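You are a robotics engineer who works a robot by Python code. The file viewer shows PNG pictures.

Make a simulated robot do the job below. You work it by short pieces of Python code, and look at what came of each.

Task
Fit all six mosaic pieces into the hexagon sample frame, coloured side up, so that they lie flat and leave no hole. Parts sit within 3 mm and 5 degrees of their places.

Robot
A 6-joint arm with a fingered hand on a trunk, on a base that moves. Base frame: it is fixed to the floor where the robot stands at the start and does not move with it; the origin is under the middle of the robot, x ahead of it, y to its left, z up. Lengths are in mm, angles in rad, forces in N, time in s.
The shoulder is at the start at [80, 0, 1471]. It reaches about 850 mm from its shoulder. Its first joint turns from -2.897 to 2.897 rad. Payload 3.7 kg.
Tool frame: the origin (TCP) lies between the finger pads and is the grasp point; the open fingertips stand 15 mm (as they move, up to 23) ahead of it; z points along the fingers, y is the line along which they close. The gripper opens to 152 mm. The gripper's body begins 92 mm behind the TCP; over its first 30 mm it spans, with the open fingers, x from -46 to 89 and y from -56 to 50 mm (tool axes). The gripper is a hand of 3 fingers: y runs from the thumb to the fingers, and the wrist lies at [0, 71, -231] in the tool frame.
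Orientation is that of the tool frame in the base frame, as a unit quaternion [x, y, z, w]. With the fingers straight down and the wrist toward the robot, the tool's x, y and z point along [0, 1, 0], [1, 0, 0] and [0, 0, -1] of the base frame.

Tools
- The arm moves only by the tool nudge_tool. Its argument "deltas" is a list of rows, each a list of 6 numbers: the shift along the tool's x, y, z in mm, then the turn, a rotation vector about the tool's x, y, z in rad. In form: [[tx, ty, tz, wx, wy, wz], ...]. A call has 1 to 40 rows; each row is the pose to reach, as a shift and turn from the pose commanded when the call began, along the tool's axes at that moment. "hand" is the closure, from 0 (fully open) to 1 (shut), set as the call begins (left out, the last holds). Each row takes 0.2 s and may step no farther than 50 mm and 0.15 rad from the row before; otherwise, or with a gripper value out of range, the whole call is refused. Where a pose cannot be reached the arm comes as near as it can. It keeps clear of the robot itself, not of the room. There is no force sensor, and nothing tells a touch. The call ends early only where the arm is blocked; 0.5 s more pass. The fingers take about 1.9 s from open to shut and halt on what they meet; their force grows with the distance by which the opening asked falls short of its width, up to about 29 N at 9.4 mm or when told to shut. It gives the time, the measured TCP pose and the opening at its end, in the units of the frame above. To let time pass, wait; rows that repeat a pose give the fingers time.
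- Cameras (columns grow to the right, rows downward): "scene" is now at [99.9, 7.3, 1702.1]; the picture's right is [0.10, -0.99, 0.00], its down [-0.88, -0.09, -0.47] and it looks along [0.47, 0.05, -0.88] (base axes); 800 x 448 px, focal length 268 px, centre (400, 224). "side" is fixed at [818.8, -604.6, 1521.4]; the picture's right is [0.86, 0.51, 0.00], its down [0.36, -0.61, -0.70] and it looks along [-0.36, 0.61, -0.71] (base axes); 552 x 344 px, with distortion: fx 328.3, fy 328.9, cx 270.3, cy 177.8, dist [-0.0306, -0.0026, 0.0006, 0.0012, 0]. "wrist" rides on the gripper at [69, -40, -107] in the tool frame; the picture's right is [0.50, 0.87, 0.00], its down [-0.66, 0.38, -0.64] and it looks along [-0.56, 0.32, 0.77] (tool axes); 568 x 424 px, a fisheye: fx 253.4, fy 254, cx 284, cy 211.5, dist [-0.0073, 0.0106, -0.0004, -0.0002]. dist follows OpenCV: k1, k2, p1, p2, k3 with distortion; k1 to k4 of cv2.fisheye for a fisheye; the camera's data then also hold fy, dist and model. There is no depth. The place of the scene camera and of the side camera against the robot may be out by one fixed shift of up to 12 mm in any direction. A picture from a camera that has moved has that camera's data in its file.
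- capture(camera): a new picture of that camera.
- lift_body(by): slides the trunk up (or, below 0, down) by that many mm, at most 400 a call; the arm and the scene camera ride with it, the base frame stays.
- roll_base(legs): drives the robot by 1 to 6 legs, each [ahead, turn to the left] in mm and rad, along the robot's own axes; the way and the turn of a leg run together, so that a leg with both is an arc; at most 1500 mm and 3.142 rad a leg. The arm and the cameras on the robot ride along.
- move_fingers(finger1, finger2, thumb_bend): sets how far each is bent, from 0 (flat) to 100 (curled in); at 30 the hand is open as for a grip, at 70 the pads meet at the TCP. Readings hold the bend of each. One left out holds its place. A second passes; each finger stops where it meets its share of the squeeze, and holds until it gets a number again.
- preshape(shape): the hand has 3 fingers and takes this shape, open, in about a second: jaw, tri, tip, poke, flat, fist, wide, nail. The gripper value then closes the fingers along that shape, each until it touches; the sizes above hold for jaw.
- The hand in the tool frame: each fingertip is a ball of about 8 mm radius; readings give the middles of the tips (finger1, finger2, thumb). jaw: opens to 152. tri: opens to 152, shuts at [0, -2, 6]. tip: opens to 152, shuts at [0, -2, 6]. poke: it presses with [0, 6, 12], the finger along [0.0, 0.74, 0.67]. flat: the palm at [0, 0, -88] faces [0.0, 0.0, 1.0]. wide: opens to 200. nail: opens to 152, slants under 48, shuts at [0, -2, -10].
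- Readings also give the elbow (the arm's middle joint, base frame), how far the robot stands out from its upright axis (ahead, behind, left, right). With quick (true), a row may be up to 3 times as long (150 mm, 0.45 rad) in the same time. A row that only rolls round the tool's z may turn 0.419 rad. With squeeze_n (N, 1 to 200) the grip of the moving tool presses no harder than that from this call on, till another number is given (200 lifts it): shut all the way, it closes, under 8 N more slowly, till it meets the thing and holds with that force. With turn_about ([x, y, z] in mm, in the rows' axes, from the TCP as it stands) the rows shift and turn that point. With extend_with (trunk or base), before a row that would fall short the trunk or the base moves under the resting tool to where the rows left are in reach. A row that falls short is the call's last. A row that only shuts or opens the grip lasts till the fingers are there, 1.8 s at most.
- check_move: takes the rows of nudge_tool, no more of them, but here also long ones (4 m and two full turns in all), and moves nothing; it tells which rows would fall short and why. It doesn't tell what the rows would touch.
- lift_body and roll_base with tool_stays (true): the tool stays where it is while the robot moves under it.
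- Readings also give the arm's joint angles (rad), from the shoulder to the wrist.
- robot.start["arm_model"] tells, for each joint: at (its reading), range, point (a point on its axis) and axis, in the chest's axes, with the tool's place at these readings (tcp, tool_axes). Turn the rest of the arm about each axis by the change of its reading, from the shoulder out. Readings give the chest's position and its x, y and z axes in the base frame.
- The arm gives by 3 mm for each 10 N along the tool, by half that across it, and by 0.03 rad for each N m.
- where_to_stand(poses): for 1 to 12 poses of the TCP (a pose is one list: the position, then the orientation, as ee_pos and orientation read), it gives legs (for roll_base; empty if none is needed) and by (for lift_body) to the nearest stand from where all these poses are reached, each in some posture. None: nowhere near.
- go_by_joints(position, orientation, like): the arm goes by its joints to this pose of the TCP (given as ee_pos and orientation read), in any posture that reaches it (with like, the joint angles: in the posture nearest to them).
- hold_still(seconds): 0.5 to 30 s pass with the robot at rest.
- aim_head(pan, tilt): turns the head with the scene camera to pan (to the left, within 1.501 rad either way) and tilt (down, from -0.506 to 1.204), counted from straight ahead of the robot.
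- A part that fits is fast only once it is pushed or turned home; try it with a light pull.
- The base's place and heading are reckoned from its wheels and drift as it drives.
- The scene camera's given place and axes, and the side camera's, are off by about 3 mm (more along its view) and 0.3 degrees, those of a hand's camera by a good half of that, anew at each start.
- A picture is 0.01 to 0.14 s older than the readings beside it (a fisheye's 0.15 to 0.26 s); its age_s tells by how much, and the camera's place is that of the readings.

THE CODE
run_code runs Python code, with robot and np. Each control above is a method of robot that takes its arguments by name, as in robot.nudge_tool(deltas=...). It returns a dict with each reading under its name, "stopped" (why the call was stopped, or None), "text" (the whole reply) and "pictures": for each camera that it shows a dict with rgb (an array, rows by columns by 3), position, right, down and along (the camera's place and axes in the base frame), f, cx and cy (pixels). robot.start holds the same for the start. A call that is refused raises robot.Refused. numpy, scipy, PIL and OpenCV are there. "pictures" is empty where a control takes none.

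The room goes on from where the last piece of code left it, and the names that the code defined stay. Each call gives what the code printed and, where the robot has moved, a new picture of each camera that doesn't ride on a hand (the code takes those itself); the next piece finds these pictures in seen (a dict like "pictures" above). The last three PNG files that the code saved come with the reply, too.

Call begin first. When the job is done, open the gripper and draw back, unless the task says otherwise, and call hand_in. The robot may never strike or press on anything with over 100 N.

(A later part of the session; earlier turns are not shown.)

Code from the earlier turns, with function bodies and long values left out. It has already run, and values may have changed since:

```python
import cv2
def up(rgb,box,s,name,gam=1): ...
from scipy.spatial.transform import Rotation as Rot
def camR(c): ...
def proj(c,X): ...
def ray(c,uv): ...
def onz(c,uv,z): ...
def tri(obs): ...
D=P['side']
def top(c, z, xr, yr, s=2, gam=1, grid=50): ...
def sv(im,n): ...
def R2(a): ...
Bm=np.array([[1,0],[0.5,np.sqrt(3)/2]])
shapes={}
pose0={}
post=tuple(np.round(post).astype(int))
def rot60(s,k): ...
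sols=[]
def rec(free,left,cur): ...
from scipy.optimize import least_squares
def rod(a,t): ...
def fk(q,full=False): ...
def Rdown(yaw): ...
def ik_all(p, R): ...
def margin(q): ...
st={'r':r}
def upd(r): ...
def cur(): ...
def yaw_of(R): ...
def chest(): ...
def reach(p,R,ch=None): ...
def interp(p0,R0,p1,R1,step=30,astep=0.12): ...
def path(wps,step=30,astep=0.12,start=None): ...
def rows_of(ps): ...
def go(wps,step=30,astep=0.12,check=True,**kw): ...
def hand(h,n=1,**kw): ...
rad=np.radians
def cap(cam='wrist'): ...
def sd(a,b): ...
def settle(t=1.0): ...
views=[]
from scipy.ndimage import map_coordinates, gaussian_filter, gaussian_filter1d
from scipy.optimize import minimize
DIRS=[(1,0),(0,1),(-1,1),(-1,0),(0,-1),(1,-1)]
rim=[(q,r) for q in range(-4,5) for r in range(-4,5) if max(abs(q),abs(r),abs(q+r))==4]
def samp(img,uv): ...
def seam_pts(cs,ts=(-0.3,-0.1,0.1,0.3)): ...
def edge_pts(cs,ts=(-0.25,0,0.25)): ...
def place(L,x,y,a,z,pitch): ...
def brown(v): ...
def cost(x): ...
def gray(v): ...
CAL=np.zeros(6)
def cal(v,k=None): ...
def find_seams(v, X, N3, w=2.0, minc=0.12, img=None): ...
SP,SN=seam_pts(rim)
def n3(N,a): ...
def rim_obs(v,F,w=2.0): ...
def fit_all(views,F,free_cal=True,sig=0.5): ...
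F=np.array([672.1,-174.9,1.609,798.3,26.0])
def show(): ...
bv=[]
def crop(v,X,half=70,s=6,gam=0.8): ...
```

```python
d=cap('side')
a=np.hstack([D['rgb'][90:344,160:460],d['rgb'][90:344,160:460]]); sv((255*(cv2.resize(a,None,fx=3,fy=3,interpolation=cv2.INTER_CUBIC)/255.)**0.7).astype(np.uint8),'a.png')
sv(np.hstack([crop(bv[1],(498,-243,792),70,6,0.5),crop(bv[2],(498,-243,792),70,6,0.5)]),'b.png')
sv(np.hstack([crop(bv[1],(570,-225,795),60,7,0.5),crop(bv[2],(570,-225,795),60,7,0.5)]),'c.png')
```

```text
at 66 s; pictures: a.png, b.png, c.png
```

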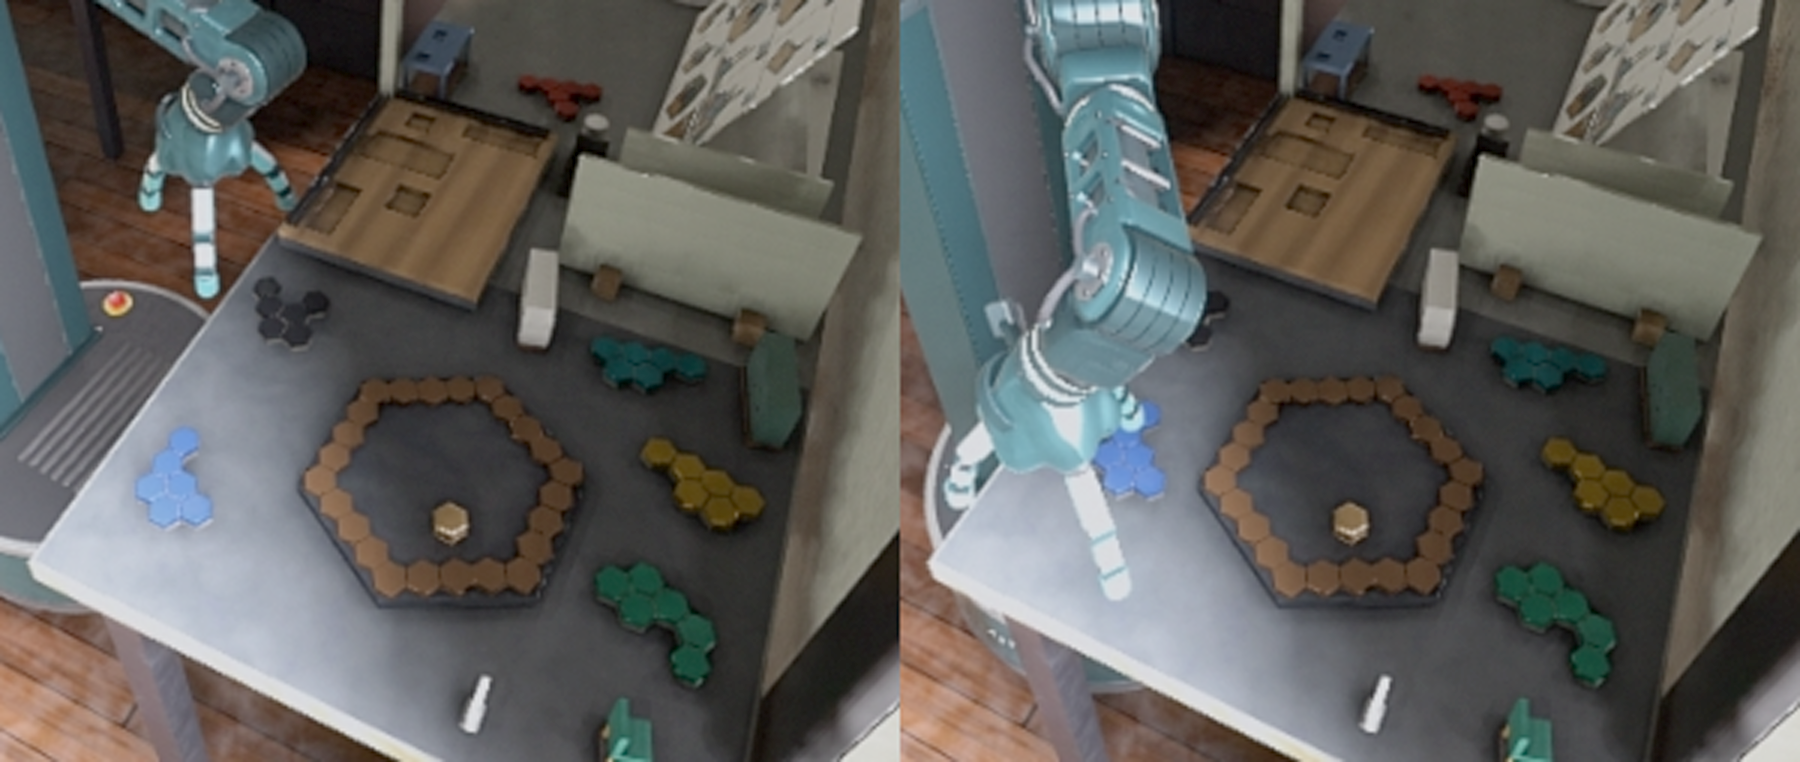

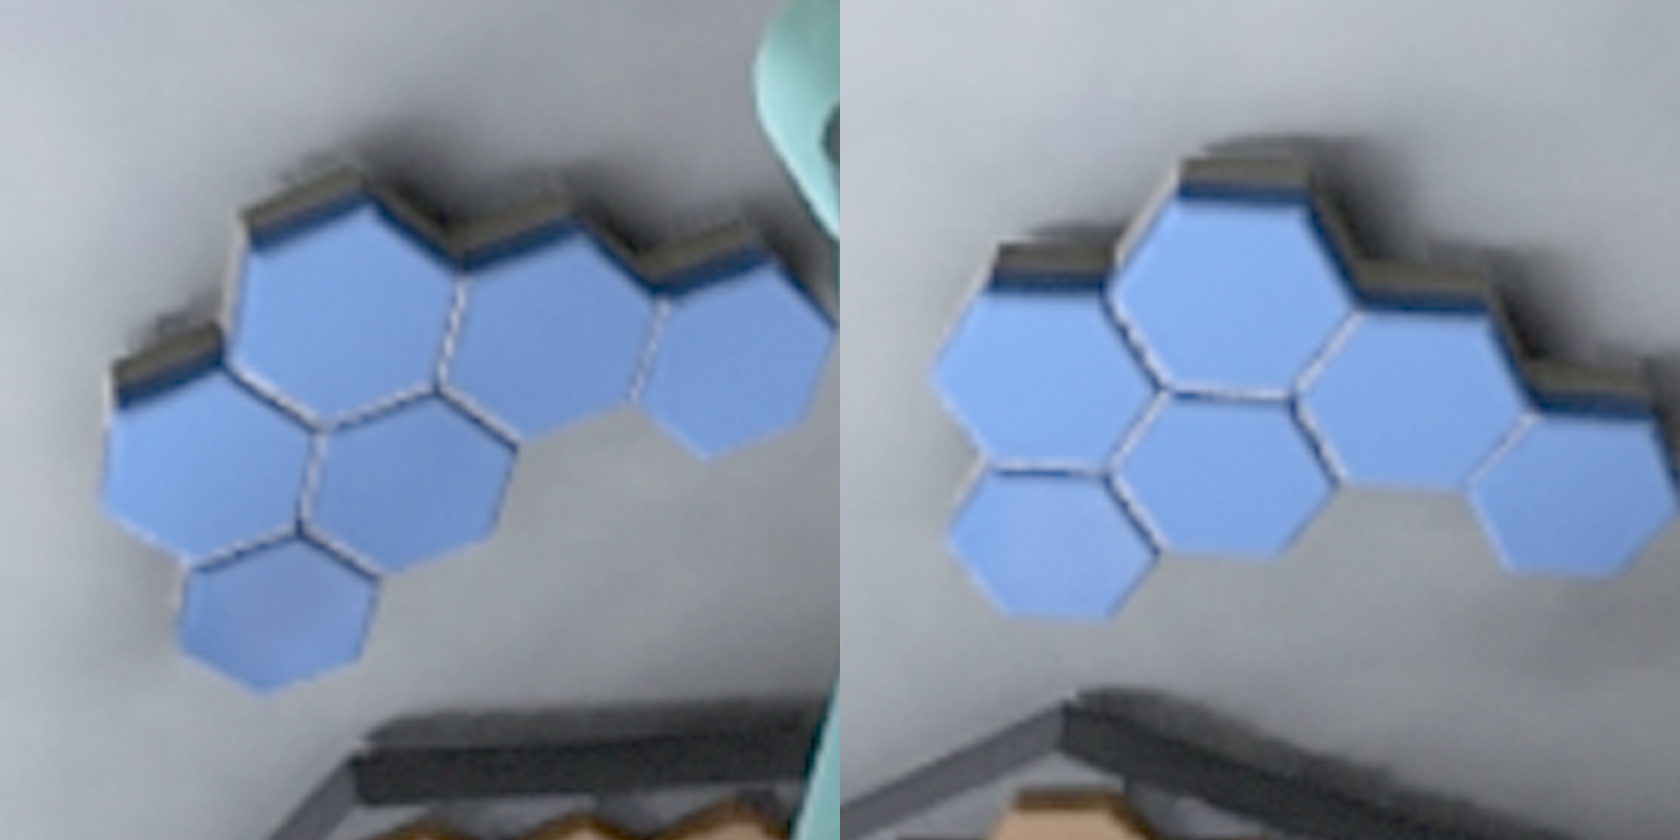

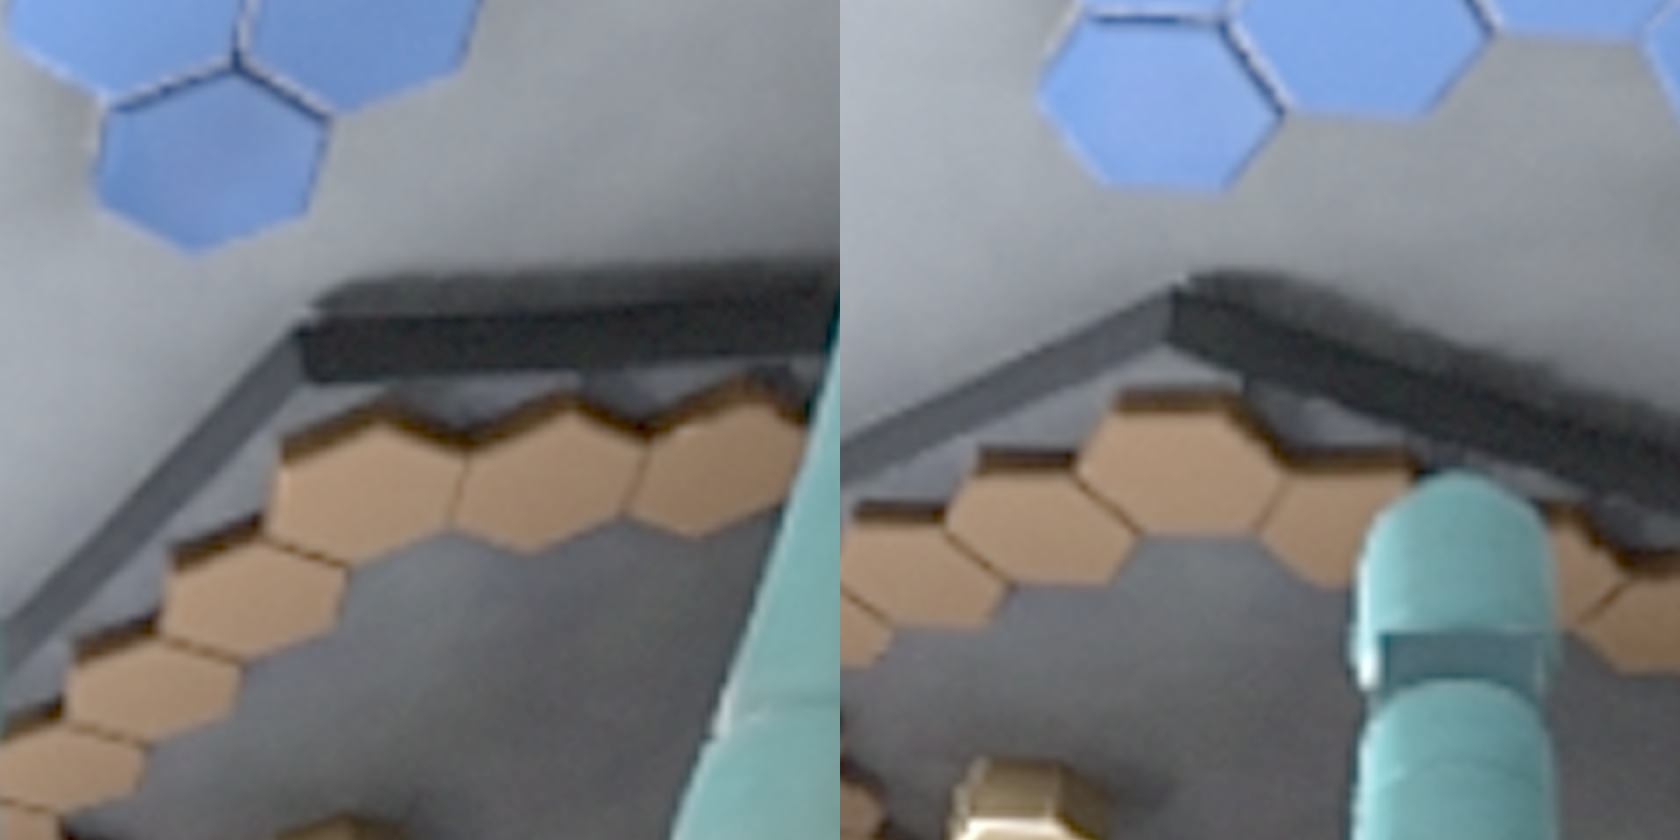

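```python
def cellxy(name,pose): # pose: x,y of centroid, angle
    L=shapes[name]@Bm; return place(L-L.mean(0),pose[0],pose[1],pose[2],pose[3],26.)
def cent(name): return (shapes[name]@Bm).mean(0)
def all_edges(name,ts=(-0.25,0,0.25)):
    Pp=[];N=[];inner=[]
    cs=[tuple(c) for c in shapes[name]]
    for c in cs:
        for d in DIRS:
            n=np.array(d)@Bm; t=np.array([-n[1],n[0]])
            for s in ts: Pp.append(np.array(c)@Bm+n/2+t*s/np.sqrt(3)-cent(name)); N.append(n); inner.append((c[0]+d[0],c[1]+d[1]) in cs)
    return np.array(Pp),np.array(N),np.array(inner)
def bluem(v):
    a=v['rgb'].astype(float); return gaussian_filter(np.clip((a[...,2]-a[...,0])/90,0,1)*np.clip((a[...,2]-80)/80,0,1),0.7)
Eb,Nb,inn=all_edges('blue')
for v in bv[1:]:
    m=bluem(v)
    def c1(u):
        x=[499+u[0],-242+u[1],pose0['blue'][1]+u[2]*0.01,792+u[3],26]; h=u[4]/26
        return -np.mean(samp(m,proj(v,place(Eb[~inn]-Nb[~inn]*(h+0.025),*x)))-samp(m,proj(v,place(Eb[~inn]-Nb[~inn]*(h-0.025),*x))))-np.mean(samp(m,proj(v,place(Eb[inn]-Nb[inn]*(0.05),*x)))-samp(m,proj(v,place(Eb[inn],*x))))
    o=minimize(c1,np.zeros(5),method='Nelder-Mead',options=dict(initial_simplex=np.vstack([np.zeros(5),np.eye(5)]),maxiter=3000)); print(o.x.round(2),o.fun)
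    v['bp']=[499+o.x[0],-242+o.x[1],pose0['blue'][1]+o.x[2]*0.01,792+o.x[3]]
def wall(v,X,n,zr=(-20,5),w=15,s=20,gam=0.5):
    t=np.array([-n[1],n[0],0]); a=np.arange(-w,w,1/s); b=np.arange(zr[1],zr[0],-1/s)
    Q=np.array(X)+t*a[None,:,None]+np.array([0,0,1])*b[:,None,None]
    uv=proj(v,Q).astype(np.float32); im=cv2.remap(v['rgb'],uv[...,0],uv[...,1],cv2.INTER_CUBIC); im=np.ascontiguousarray((255*(im/255.)**gam).astype(np.uint8))
    for z in range(zr[0],zr[1],2):
        y=int((zr[1]-z)*s); cv2.line(im,(0,y),(20,y),(255,0,0),1); cv2.putText(im,str(z),(22,y+4),0,0.5,(255,0,0),1); cv2.line(im,(w*s-5,y),(w*s+5,y),(255,0,0),1)
    return im
v=bv[2]; Ec,Nc,ic=all_edges('blue',(0,)); X=place(Ec-Nc*0.5/26,*v['bp'],26); N=n3(Nc,v['bp'][2])
dv=v['position']-X; dv/=np.linalg.norm(dv,axis=1,keepdims=True); sc_=(dv*N).sum(1)*(~ic); idx=np.argsort(-sc_)[:3]
row1=np.hstack([wall(v,X[i],N[i]) for i in idx])
def fit_rim(v,F,w=2.5,iters=3,zs=5.0,verbose=False):
    Fv=np.array(F,float)
    for it in range(iters):
        L,uv,n=rim_obs(v,Fv,w if it==0 else 1.2); c=cal(v)
        def f(u): return np.r_[((proj(c,place(L,*u,26.))-uv)*n).sum(1)/0.25,(u[3]-F[3])/zs]
        o=least_squares(f,Fv[:4],loss='soft_l1'); Fv[:4]=o.x
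    if verbose: print('rim n',len(L),'rms',(np.sqrt(np.mean(o.fun**2))*.25).round(2),Fv.round(3))
    return Fv
Fv=fit_rim(v,F,verbose=True)
Ec,Nc=edge_pts(rim,(0,)); X=place(Ec,*Fv); N=n3(Nc,Fv[2]); dv=v['position']-X; dn=np.linalg.norm(dv,axis=1); sc_=(dv*N).sum(1)/dn**3; idx=np.argsort(-sc_)[:3]
row2=np.hstack([wall(v,X[i],N[i]) for i in idx])
sv(np.vstack([row1,row2]),'a.png')
# base plate corner
for uvc in [(1180,288),(1168,340)]:
    uv=proj(v,np.array([570,-225,795.]))+np.array([uvc[0]-840,uvc[1]])/7-60
    uv1=proj(bv[1],np.array([570,-225,795.]))+np.array({288:(298,325),340:(305,383)}[uvc[1]])/7-60
    print([onz(v,uv,z).round(1) for z in (782,786,793)])
```

```text
[ 5.34  4.39 -2.01 -7.17 -0.83] -0.2113806061960391
[-0.23  1.75 -1.02  0.88  0.37] -0.17605476636904596
[  3.18  -0.27 -16.19  -0.89   0.53] -0.848273447499357
rim n 20 rms 0.1 [ 672.086 -175.35     1.601  797.925   26.   ]
[array([[ 565.6, -240. ,  782. ]]), array([[ 561.5, -241.2,  786. ]]), array([[ 554.3, -243.4,  793. ]])]
[array([[ 575.9, -237.3,  782. ]]), array([[ 571.6, -238.6,  786. ]]), array([[ 563.9, -241. ,  793. ]])]
at 66 s; pictures: a.png
```

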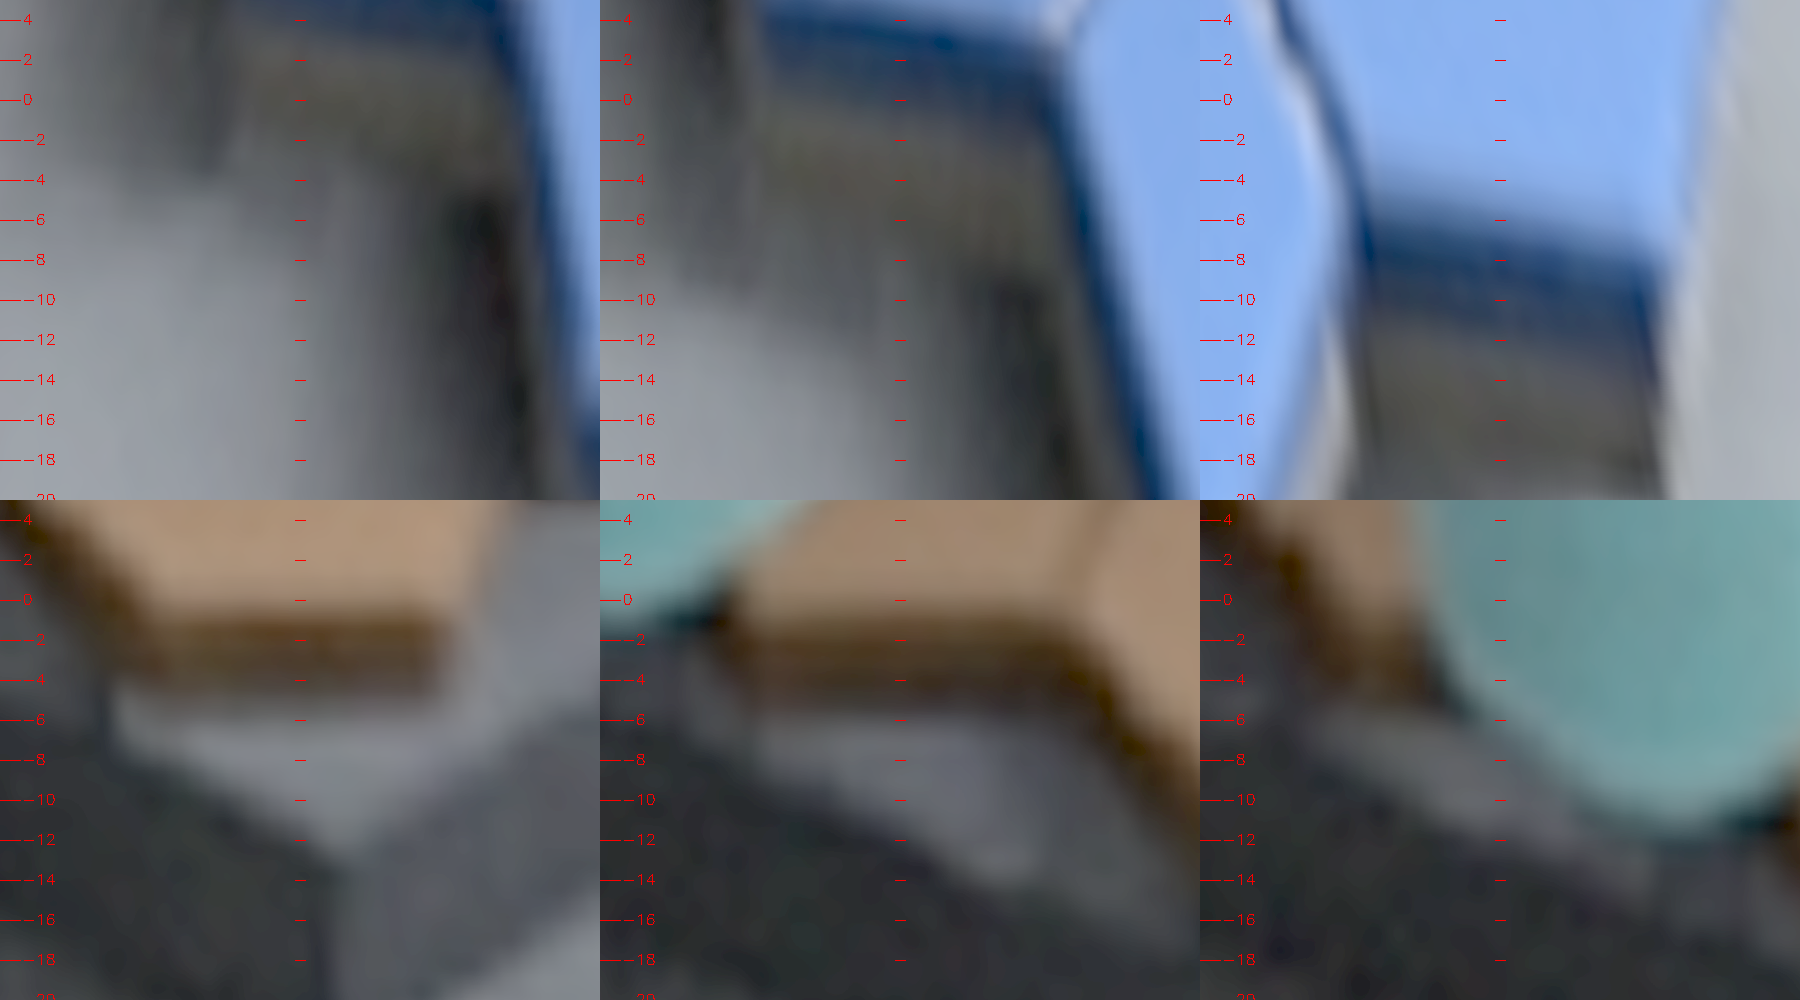

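```python
def lin(v):
    if 'l' not in v: v['l']=np.sqrt(v['rgb'].astype(float)/255)*100
    return v['l']
def pose3(L,u,pitch=26.):
    # u: x,y,a,z,(tilt about x, tilt about y)
    q=np.c_[L*pitch@R2(u[2]).T,np.zeros(len(L))]
    if len(u)>4: q=q@Rot.from_rotvec([u[4],u[5],0]).as_matrix().T
    return q+[u[0],u[1],u[3]]
def finger_mask(v,X):
    # True where X is hidden by fingers (bright cyan / white) - by geometry: capsules in the tool frame
    p,R=v['tool']; tips=np.array(v['tips']); hid=np.zeros(len(X),bool); C=v['position']
    Dv=X-C; Ln=np.linalg.norm(Dv,axis=1); Dv=Dv/Ln[:,None]
    for t in tips:
        e=np.array([t[0],t[1],0.]); rr=np.linalg.norm(e); e/=rr
        if 'fk' in globals() and 'finger_pts' in globals(): pts=finger_pts(t)
        else: pts=[(t,9.5)]
        for q,rad_ in pts:
            q=p+R@q; s=(q-C)@Dv.T; dd=np.linalg.norm(q-C-Dv*s[:,None],axis=1); hid|=(dd<rad_)&(s<Ln+3)
    return hid
def find_edges(c,X,N3,w):
    img=lin(c); ts=np.arange(-w-1.5,w+1.0,0.1); T3=np.cross([0,0,1.],N3)
    prof=0
    for s in (-1,0,1): prof=prof+samp(img,proj(c,X[:,None]+T3[:,None]*s+N3[:,None]*ts[None,:,None]))/3
    g=np.linalg.norm(gaussian_filter1d(prof,2.5,axis=1,order=1),axis=2)*10
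    ref=prof[:,:8].mean(1); out=np.zeros(len(X)); ok=np.zeros(len(X),bool); gs=np.zeros(len(X))
    for i in range(len(X)):
        gi=g[i]; m=gi[12:-6].max()
        for j in range(12,len(ts)-6):
            if gi[j]>=gi[j-1] and gi[j]>gi[j+1] and gi[j]>0.45*m and gi[j]>2.0:
                out[i]=ts[j]; ok[i]=True; gs[i]=gi[j]; break
    Xm=X+N3*out[:,None]; uv=proj(c,Xm); t=proj(c,Xm+T3)-uv; n=np.c_[-t[:,1],t[:,0]]; n/=np.linalg.norm(n,axis=1,keepdims=True)
    ok&=(uv[:,0]>3)&(uv[:,0]<564)&(uv[:,1]>3)&(uv[:,1]<420)&(np.hypot(uv[:,0]-284,uv[:,1]-211.5)<275)
    return uv,n,ok,ref,gs
HIN=0.65
def coarse(v,name,u0,dx=8,da=12,step=1.5):
    c=cal(v); E,N,inn=all_edges(name,(-0.2,0.2)); img=np.stack([gaussian_filter(lin(v)[...,i],0.8) for i in range(3)],-1)
    A=E-N*2.5/26; B=E+N*np.where(inn,0,1.0)[:,None]/26
    best=[]
    g=np.arange(-dx,dx+.01,step); off=np.stack(np.meshgrid(g,g,[0],indexing='ij'),-1).reshape(-1,3)
    for a in np.arange(-da,da+.01,1.5):
        u=np.array(u0,float); u[2]+=rad(a)
        ia=samp(img,proj(c,pose3(A,u)[None]+off[:,None])); ib=samp(img,proj(c,pose3(B,u)[None]+off[:,None]))
        med=np.median(ia,axis=1,keepdims=True)
        s=np.minimum(np.linalg.norm(ib-ia,axis=2),10).mean(1)-np.minimum(np.linalg.norm(ia-med,axis=2),15).mean(1)*0.7
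        i=s.argmax(); u[:2]+=off[i,:2]; best.append((s[i],u))
    return max(best,key=lambda b:b[0])[1]
def fit_piece(v,name,u0,zs=3.0,ts=0.0,w=2.0,verbose=True,freeh=False,ctol=14):
    c=cal(v); E,N,inn=all_edges(name); u=np.r_[np.array(u0,float),np.zeros(6-len(u0))]; up_=u.copy(); h=HIN
    for it in range(4):
        X=pose3(E-N*h/26,u); N3=pose3(N,u,1.)-pose3(N*0,u)
        uv,n,ok,ref,gs=find_edges(c,X,N3,w if it<2 else 1.0)
        ok&=~finger_mask(v,X)&~finger_mask(v,X-N3*3)
        med=np.median(ref[ok],axis=0); ok&=np.linalg.norm(ref-med,axis=1)<ctol
        wt=np.where(inn,0.6,1.0)[ok]
        def f(x): return np.r_[((proj(c,pose3((E-N*np.where(inn,x[7],x[6])[:,None]/26)[ok],x[:6]))-uv[ok])*n[ok]).sum(1)/0.3*wt,(x[3]-up_[3])/zs,(x[4:6]-up_[4:6])/max(ts,1e-5),(x[6]-HIN)/(1 if freeh else 0.1),(x[7]-HIN)/0.5]
        o=least_squares(f,np.r_[u,h,h],loss='cauchy',x_scale=[1,1,.01,1,.01,.01,1,1]); u=o.x[:6]
    if verbose: print(name,'n',ok.sum(),'med',(np.median(np.abs(o.fun))*.3).round(2),'xy',u[:2].round(2),'a',np.degrees(u[2]).round(2),'z',u[3].round(2),'tilt',np.degrees(u[4:6]).round(2),'h',o.x[6:].round(2))
    v['fit_'+name]=(u,uv[ok]); return u
HEXV=np.array([[np.cos(a),np.sin(a)] for a in np.radians(np.arange(30,391,60))])/np.sqrt(3)
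def overlay(v,items,X,half=90,s=5,gam=0.7):
    c=cal(v); im=np.ascontiguousarray(crop(c,X,half,s,gam)); u0=proj(c,np.array(X,float))
    def px(uv): return np.round(((uv-u0+half)*s)*16).astype(np.int32)
    for cellsL,u,col,k in items:
        for L in cellsL: cv2.polylines(im,[px(proj(c,pose3(L+HEXV*k,u)))],False,col,1,cv2.LINE_AA,4)
    return im
def pitem(name,u,col=(255,0,255)): return (shapes[name]@Bm-cent(name),u,col,1-2*HIN/26)
def ritem(Fv,col=(0,255,0)): return (np.array(rim)@Bm,Fv[:4],col,1.0)
ims=[]
for v in bv[1:]:
    u=coarse(v,'blue',[500.5,-242,rad(-34),792]); u=fit_piece(v,'blue',u,freeh=True)
    ims.append(overlay(v,[pitem('blue',u)],[u[0],u[1],u[3]],75,4))
v=bv[2]; u=v['fit_blue'][0]; Ec,Nc,ic=all_edges('blue',(0,)); X=pose3(Ec-Nc*0.6/26,u); N=n3(Nc,u[2])
dv=v['position']-X; dv/=np.linalg.norm(dv,axis=1,keepdims=True); sc_=(dv*N).sum(1)*(~ic); idx=np.argsort(-sc_)[:3]
sv(np.vstack([np.hstack(ims),np.hstack([wall(v,X[i],N[i]) for i in idx])]),'a.png')
```

```text
blue n 107 med 0.2 xy [ 501.46 -242.04] a -34.3 z 790.6 tilt [0. 0.] h [0.64 1.11]
blue n 103 med 0.19 xy [ 500.9  -242.35] a -34.4 z 791.87 tilt [-0. -0.] h [0.59 1.15]
blue n 100 med 0.21 xy [ 501.82 -242.43] a -34.26 z 791.32 tilt [-0. -0.] h [0.68 0.92]
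at 66 s; pictures: a.png
```

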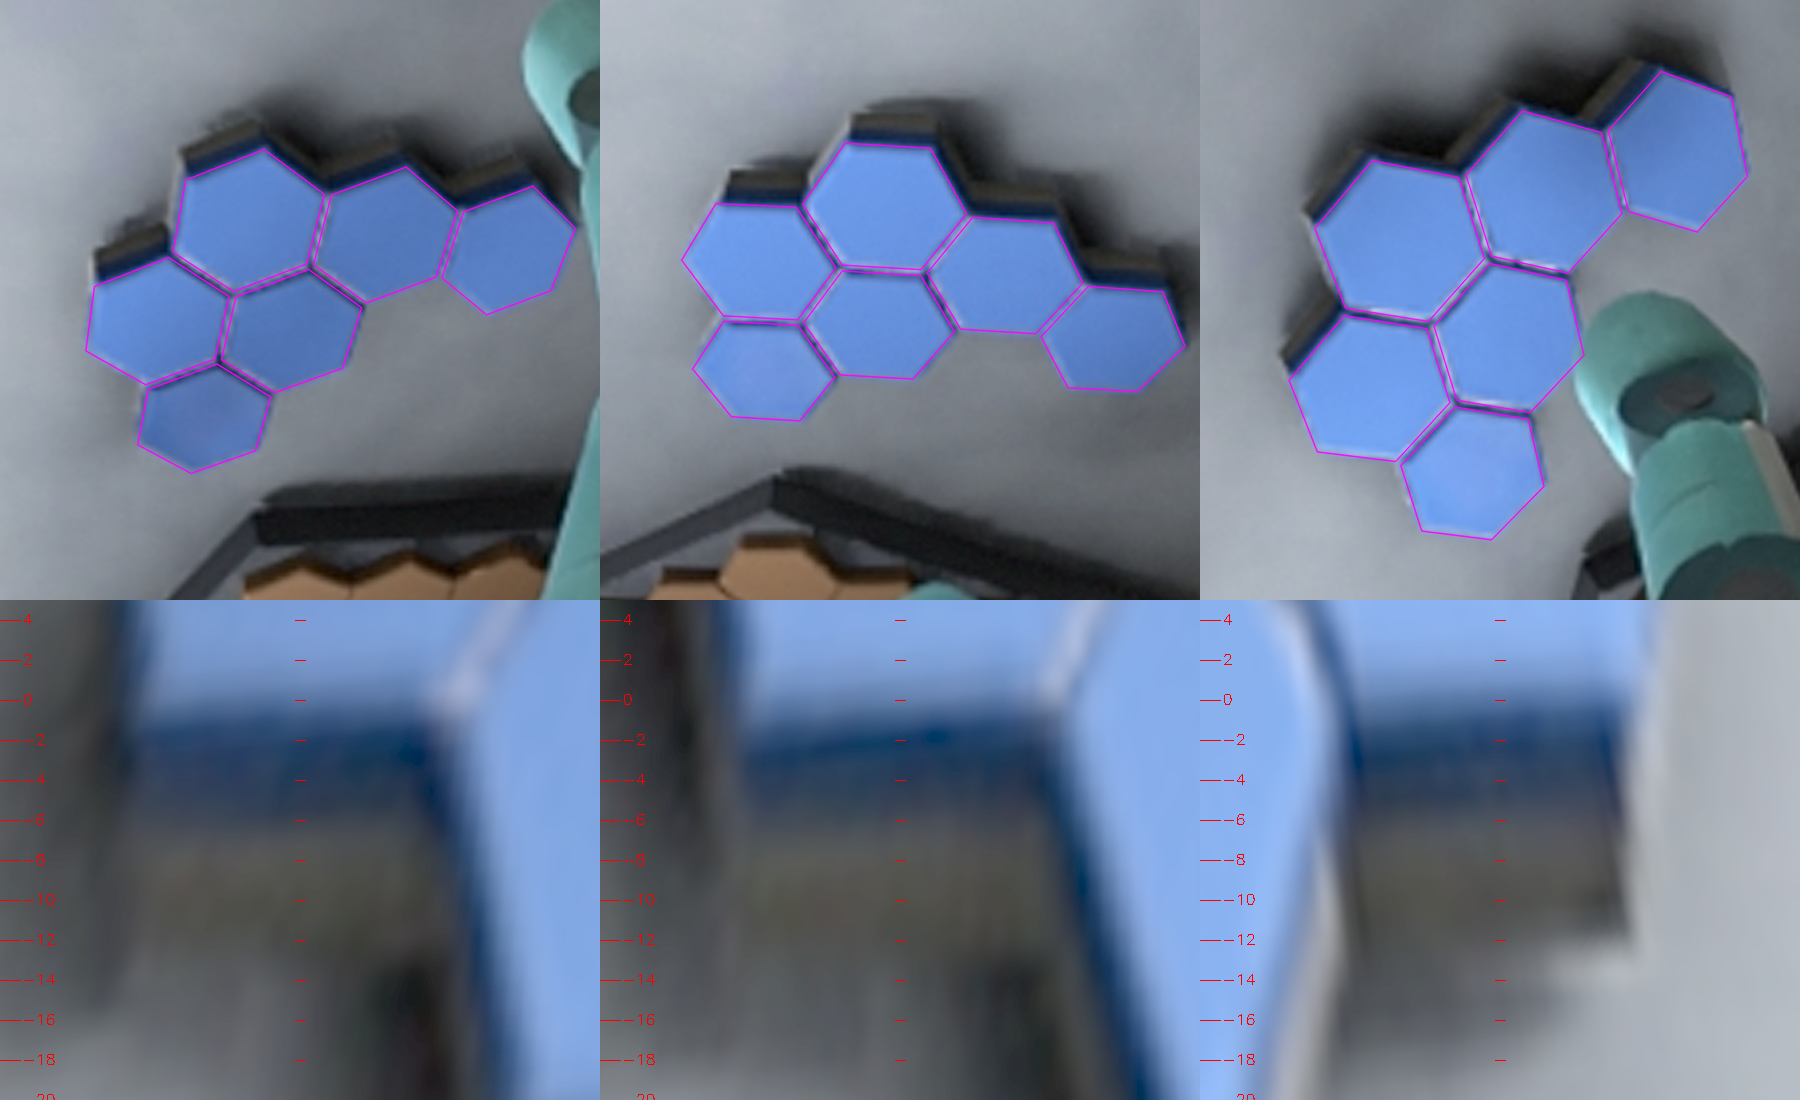

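```python
sol=sols[0]
tcells={n:[tuple(int(a) for a in x) for x in rot60(shapes[n],k)+np.array(o)] for n,(k,o) in sol.items()}
def target(n,Fv):
    k,o=sol[n]; c=(np.array(tcells[n])@Bm).mean(0)*26@R2(Fv[2]).T+Fv[:2]
    return np.array([c[0],c[1],Fv[2]+k*np.pi/3])
COL={'red':(200,40,40),'blue':(70,120,230),'yellow':(210,180,30),'black':(40,40,40),'green':(30,160,80),'teal':(10,140,150)}
def layout(s=3.5):
    im=np.full((int(260*s),int(260*s),3),230,np.uint8)
    def px(q): return np.stack([(130-(q[...,1]-F[1]))*s,(130-(q[...,0]-F[0]))*s],-1).round().astype(np.int32)
    for cs,col in [(rim,(140,90,50)),([post],(255,230,150))]+[(tcells[n],COL[n]) for n in tcells]:
        for c in cs:
            L=np.array(c)@Bm; cv2.fillPoly(im,[px(pose3(L+HEXV*0.96,F[:4]))],col); q=px(pose3(L[None],F[:4]))[0]
            cv2.putText(im,'%d,%d'%c,(int(q[0])-20,int(q[1])+5),0,0.5,(255,255,255),1)
    return im,px
im,px=layout(); sv(im,'a.png')
def segs(name,inset=0.5):
    cs=[tuple(c) for c in shapes[name]]; S_=[]
    for c in cs:
        for d in DIRS:
            if (c[0]+d[0],c[1]+d[1]) not in cs:
                n=np.array(d)@Bm; t=np.array([-n[1],n[0]]); m=(np.array(c)@Bm+n/2-cent(name))*26
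                S_.append((m-t*7.505,m+t*7.505))
    return np.array(S_)
from scipy.ndimage import distance_transform_edt
SDF={}
GS=0.25;GN=641
for n in shapes:
    m=np.zeros((GN,GN),np.uint8)
    for L in shapes[n]@Bm-cent(n):
        q=(L+HEXV*1.002)*26/GS+(GN-1)/2; cv2.fillPoly(m,[np.round(q[:,::-1]*16).astype(np.int32)],1,cv2.LINE_8,4)
    SDF[n]=distance_transform_edt(1-m)*GS+0.5
def sdf(n,q): return map_coordinates(SDF[n],[q[...,0]/GS+(GN-1)/2,q[...,1]/GS+(GN-1)/2],order=1,mode='nearest')
RB=8.0
def contact(n,c,ang,r0=60):
    # c (N,2), ang scalar -> radius where ball first touches when closing from r0
    e=np.array([np.cos(ang),np.sin(ang)]); rs=np.arange(r0,5,-0.5)
    d=sdf(n,c[:,None]+rs[None,:,None]*e); hit=d<RB; i=hit.argmax(1); k=np.arange(len(c))
    i0=np.maximum(i-1,0); f=(d[k,i0]-RB)/np.maximum(d[k,i0]-d[k,i],1e-6)
    return np.where(hit.any(1)&(i>0),rs[i0]-0.5*f,np.nan)
cands={}
for n in shapes:
    g=np.arange(-36,36.1,0.75); C=np.stack(np.meshgrid(g,g,indexing='ij'),-1).reshape(-1,2); out=[]
    for ad in range(0,120,10):
        Rr=[];Sl=[];Sr=[]
        for j in range(3):
            a=rad(ad+120*j); t=np.array([-np.sin(a),np.cos(a)])
            r_=contact(n,C,a); Rr.append(r_); Sl.append((contact(n,C+1.5*t,a)-r_)/1.5); Sr.append((contact(n,C-1.5*t,a)-r_)/1.5)
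        Rr=np.array(Rr).T;Sl=np.array(Sl).T;Sr=np.array(Sr).T
        # slope >=0 on both sides = stable
        bad=np.maximum(0,-np.minimum(Sl,Sr)).max(1); spread=Rr.max(1)-Rr.min(1)
        okk=(bad<0.25)&(spread<4)&(np.maximum(Sl,Sr).max(1)<2.5)
        for i in np.where(okk)[0]: out.append((C[i],ad,Rr[i],bad[i],spread[i],np.minimum(Sl[i],Sr[i]).clip(0,.5).sum()))
    out.sort(key=lambda o:o[4]*0.1+o[3]*3-o[5]); keep=[]
    for o in out:
        if all(np.linalg.norm(o[0]-k[0])>6 or min(abs(o[1]-k[1]),120-abs(o[1]-k[1]))>15 for k in keep): keep.append(o)
    cands[n]=keep; print(n)
    for i,o in enumerate(keep): print('  ',i,o[0],o[1],o[2].round(1),'bad %.2f notch %.2f'%(o[3],o[5]),'off %.0f'%np.linalg.norm(o[0]))
```

```text
blue
   0 [-32.25  27.75] 0 [20.2 19.4 22. ] bad 0.01 notch 0.01 off 43
   1 [  6.75 -11.25] 90 [37.5 37.7 37.3] bad 0.14 notch 0.00 off 13
   2 [-6.   -3.75] 50 [33.8 34.5 33.8] bad 0.18 notch 0.15 off 7
   3 [  7.5 -10.5] 70 [32.9 35.  34.2] bad 0.19 notch 0.34 off 13
   4 [  6.75 -10.5 ] 110 [33.5 34.8 33.8] bad 0.19 notch 0.18 off 12
black
   0 [9. 0.] 60 [46.4 46.8 46.4] bad 0.02 notch 0.00 off 9
   1 [-4.5  7.5] 30 [52.7 52.3 52.5] bad 0.14 notch 0.00 off 9
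   2 [  9. -15.] 110 [34.2 34.2 33.8] bad 0.19 notch 0.00 off 17
teal
   0 [-8.25 -7.5 ] 70 [33.8 34.5 33.8] bad 0.16 notch 0.15 off 11
   1 [-9.  -7.5] 90 [37.5 37.3 37.7] bad 0.14 notch 0.00 off 12
   2 [-21.   0.] 50 [33.7 34.8 33.7] bad 0.18 notch 0.17 off 21
   3 [-9.75 -7.5 ] 110 [33.6 33.6 35. ] bad 0.17 notch 0.19 off 12
yellow
   0 [ 8.25 -7.5 ] 110 [33.8 33.8 34.5] bad 0.16 notch 0.15 off 11
   1 [ 9.  -7.5] 90 [37.5 37.7 37.3] bad 0.14 notch 0.00 off 12
   2 [21.  0.] 10 [34.8 33.7 33.7] bad 0.18 notch 0.17 off 21
   3 [ 9.75 -7.5 ] 70 [33.6 35.  33.6] bad 0.17 notch 0.19 off 12
green
   0 [30.   11.25] 0 [18.8 21.4 21.4] bad 0.00 notch 0.03 off 32
   1 [-24.    -3.75] 90 [37.5 37.3 37.7] bad 0.14 notch 0.00 off 24
   2 [-23.25  -3.75] 70 [33.8 34.5 33.8] bad 0.18 notch 0.15 off 24
   3 [-11.25   3.  ] 50 [35.  33.5 33.7] bad 0.17 notch 0.18 off 12
red
   0 [-2.25  3.75] 90 [23.7 23.8 23.8] bad 0.00 notch 1.50 off 4
at 66 s; pictures: a.png
```

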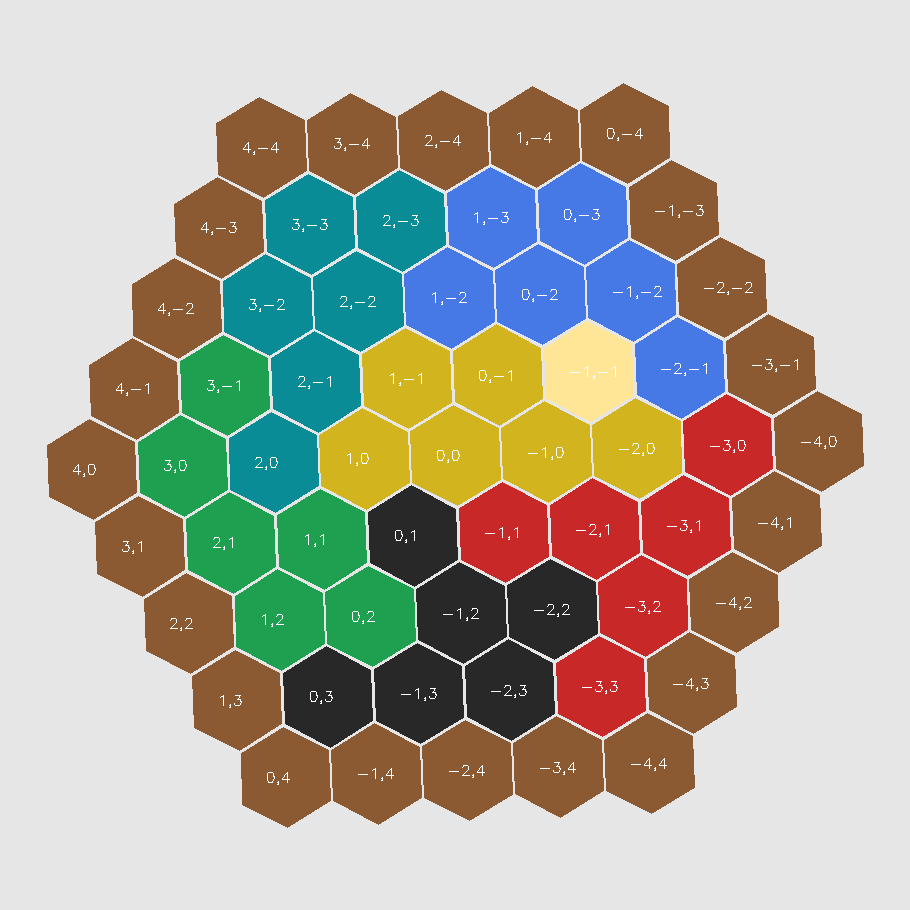

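```python
def draw_cands(lst):
    ims=[]
    for n,o in lst:
        im,px=layout(2.0) if False else (None,None)
        s=1.7; im=np.full((int(220*s),int(240*s),3),230,np.uint8)
        def px(q): return np.stack([(120-(q[...,1]-F[1]))*s,(110-(q[...,0]-F[0]))*s],-1).round().astype(np.int32)
        for cs,col in [(rim,(140,90,50)),([post],(255,230,150))]+[(tcells[m],COL[m] if m==n else tuple(int(200+c*0.2) for c in COL[m])) for m in tcells]:
            for c in cs: cv2.fillPoly(im,[px(pose3(np.array(c)@Bm+HEXV*0.96,F[:4]))],col)
        t=target(n,F); c=t[:2]+R2(t[2])@o[0]
        for j in range(3):
            a=t[2]+rad(o[1]+120*j); q=c+o[2][j]*np.array([np.cos(a),np.sin(a)])
            cv2.circle(im,tuple(int(x) for x in px(q)),int(8*s),(255,0,255),2); cv2.line(im,tuple(int(x) for x in px(q)),tuple(int(x) for x in px(c)),(255,0,255),1)
        cv2.putText(im,'%s %d yaw %d'%(n,[id(k) for k in cands[n]].index(id(o)),(np.degrees(t[2])+o[1]+180)%120),(3,14),0,0.5,(0,0,0),1)
        ims.append(im)
    while len(ims)%5: ims.append(ims[0]*0)
    return np.vstack([np.hstack(ims[i:i+5]) for i in range(0,len(ims),5)])
sv(draw_cands([(n,o) for n in cands for o in cands[n]]),'a.png')
ims=[]
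for v in [views[0],views[3],bv[2],bv[1]]:
    Fv=fit_rim(v,F,verbose=True); X=pose3((np.array(post)@Bm)[None],Fv[:4])[0]
    ims.append(overlay(v,[([np.array(post)@Bm],Fv[:4]+[0,0,0,-5.5],(0,255,0),0.96),([np.array(post)@Bm],Fv[:4]+[0,0,0,5],(255,0,0),0.96)],X,30,8))
sv(np.hstack(ims),'b.png')
```

```text
rim n 63 rms 0.17 [ 672.333 -175.13     1.608  796.715   26.   ]
rim n 84 rms 0.22 [ 672.299 -174.209    1.609  798.245   26.   ]
rim n 20 rms 0.1 [ 672.086 -175.35     1.601  797.925   26.   ]
rim n 14 rms 0.17 [ 670.606 -174.823    1.611  797.821   26.   ]
at 66 s; pictures: b.png
```

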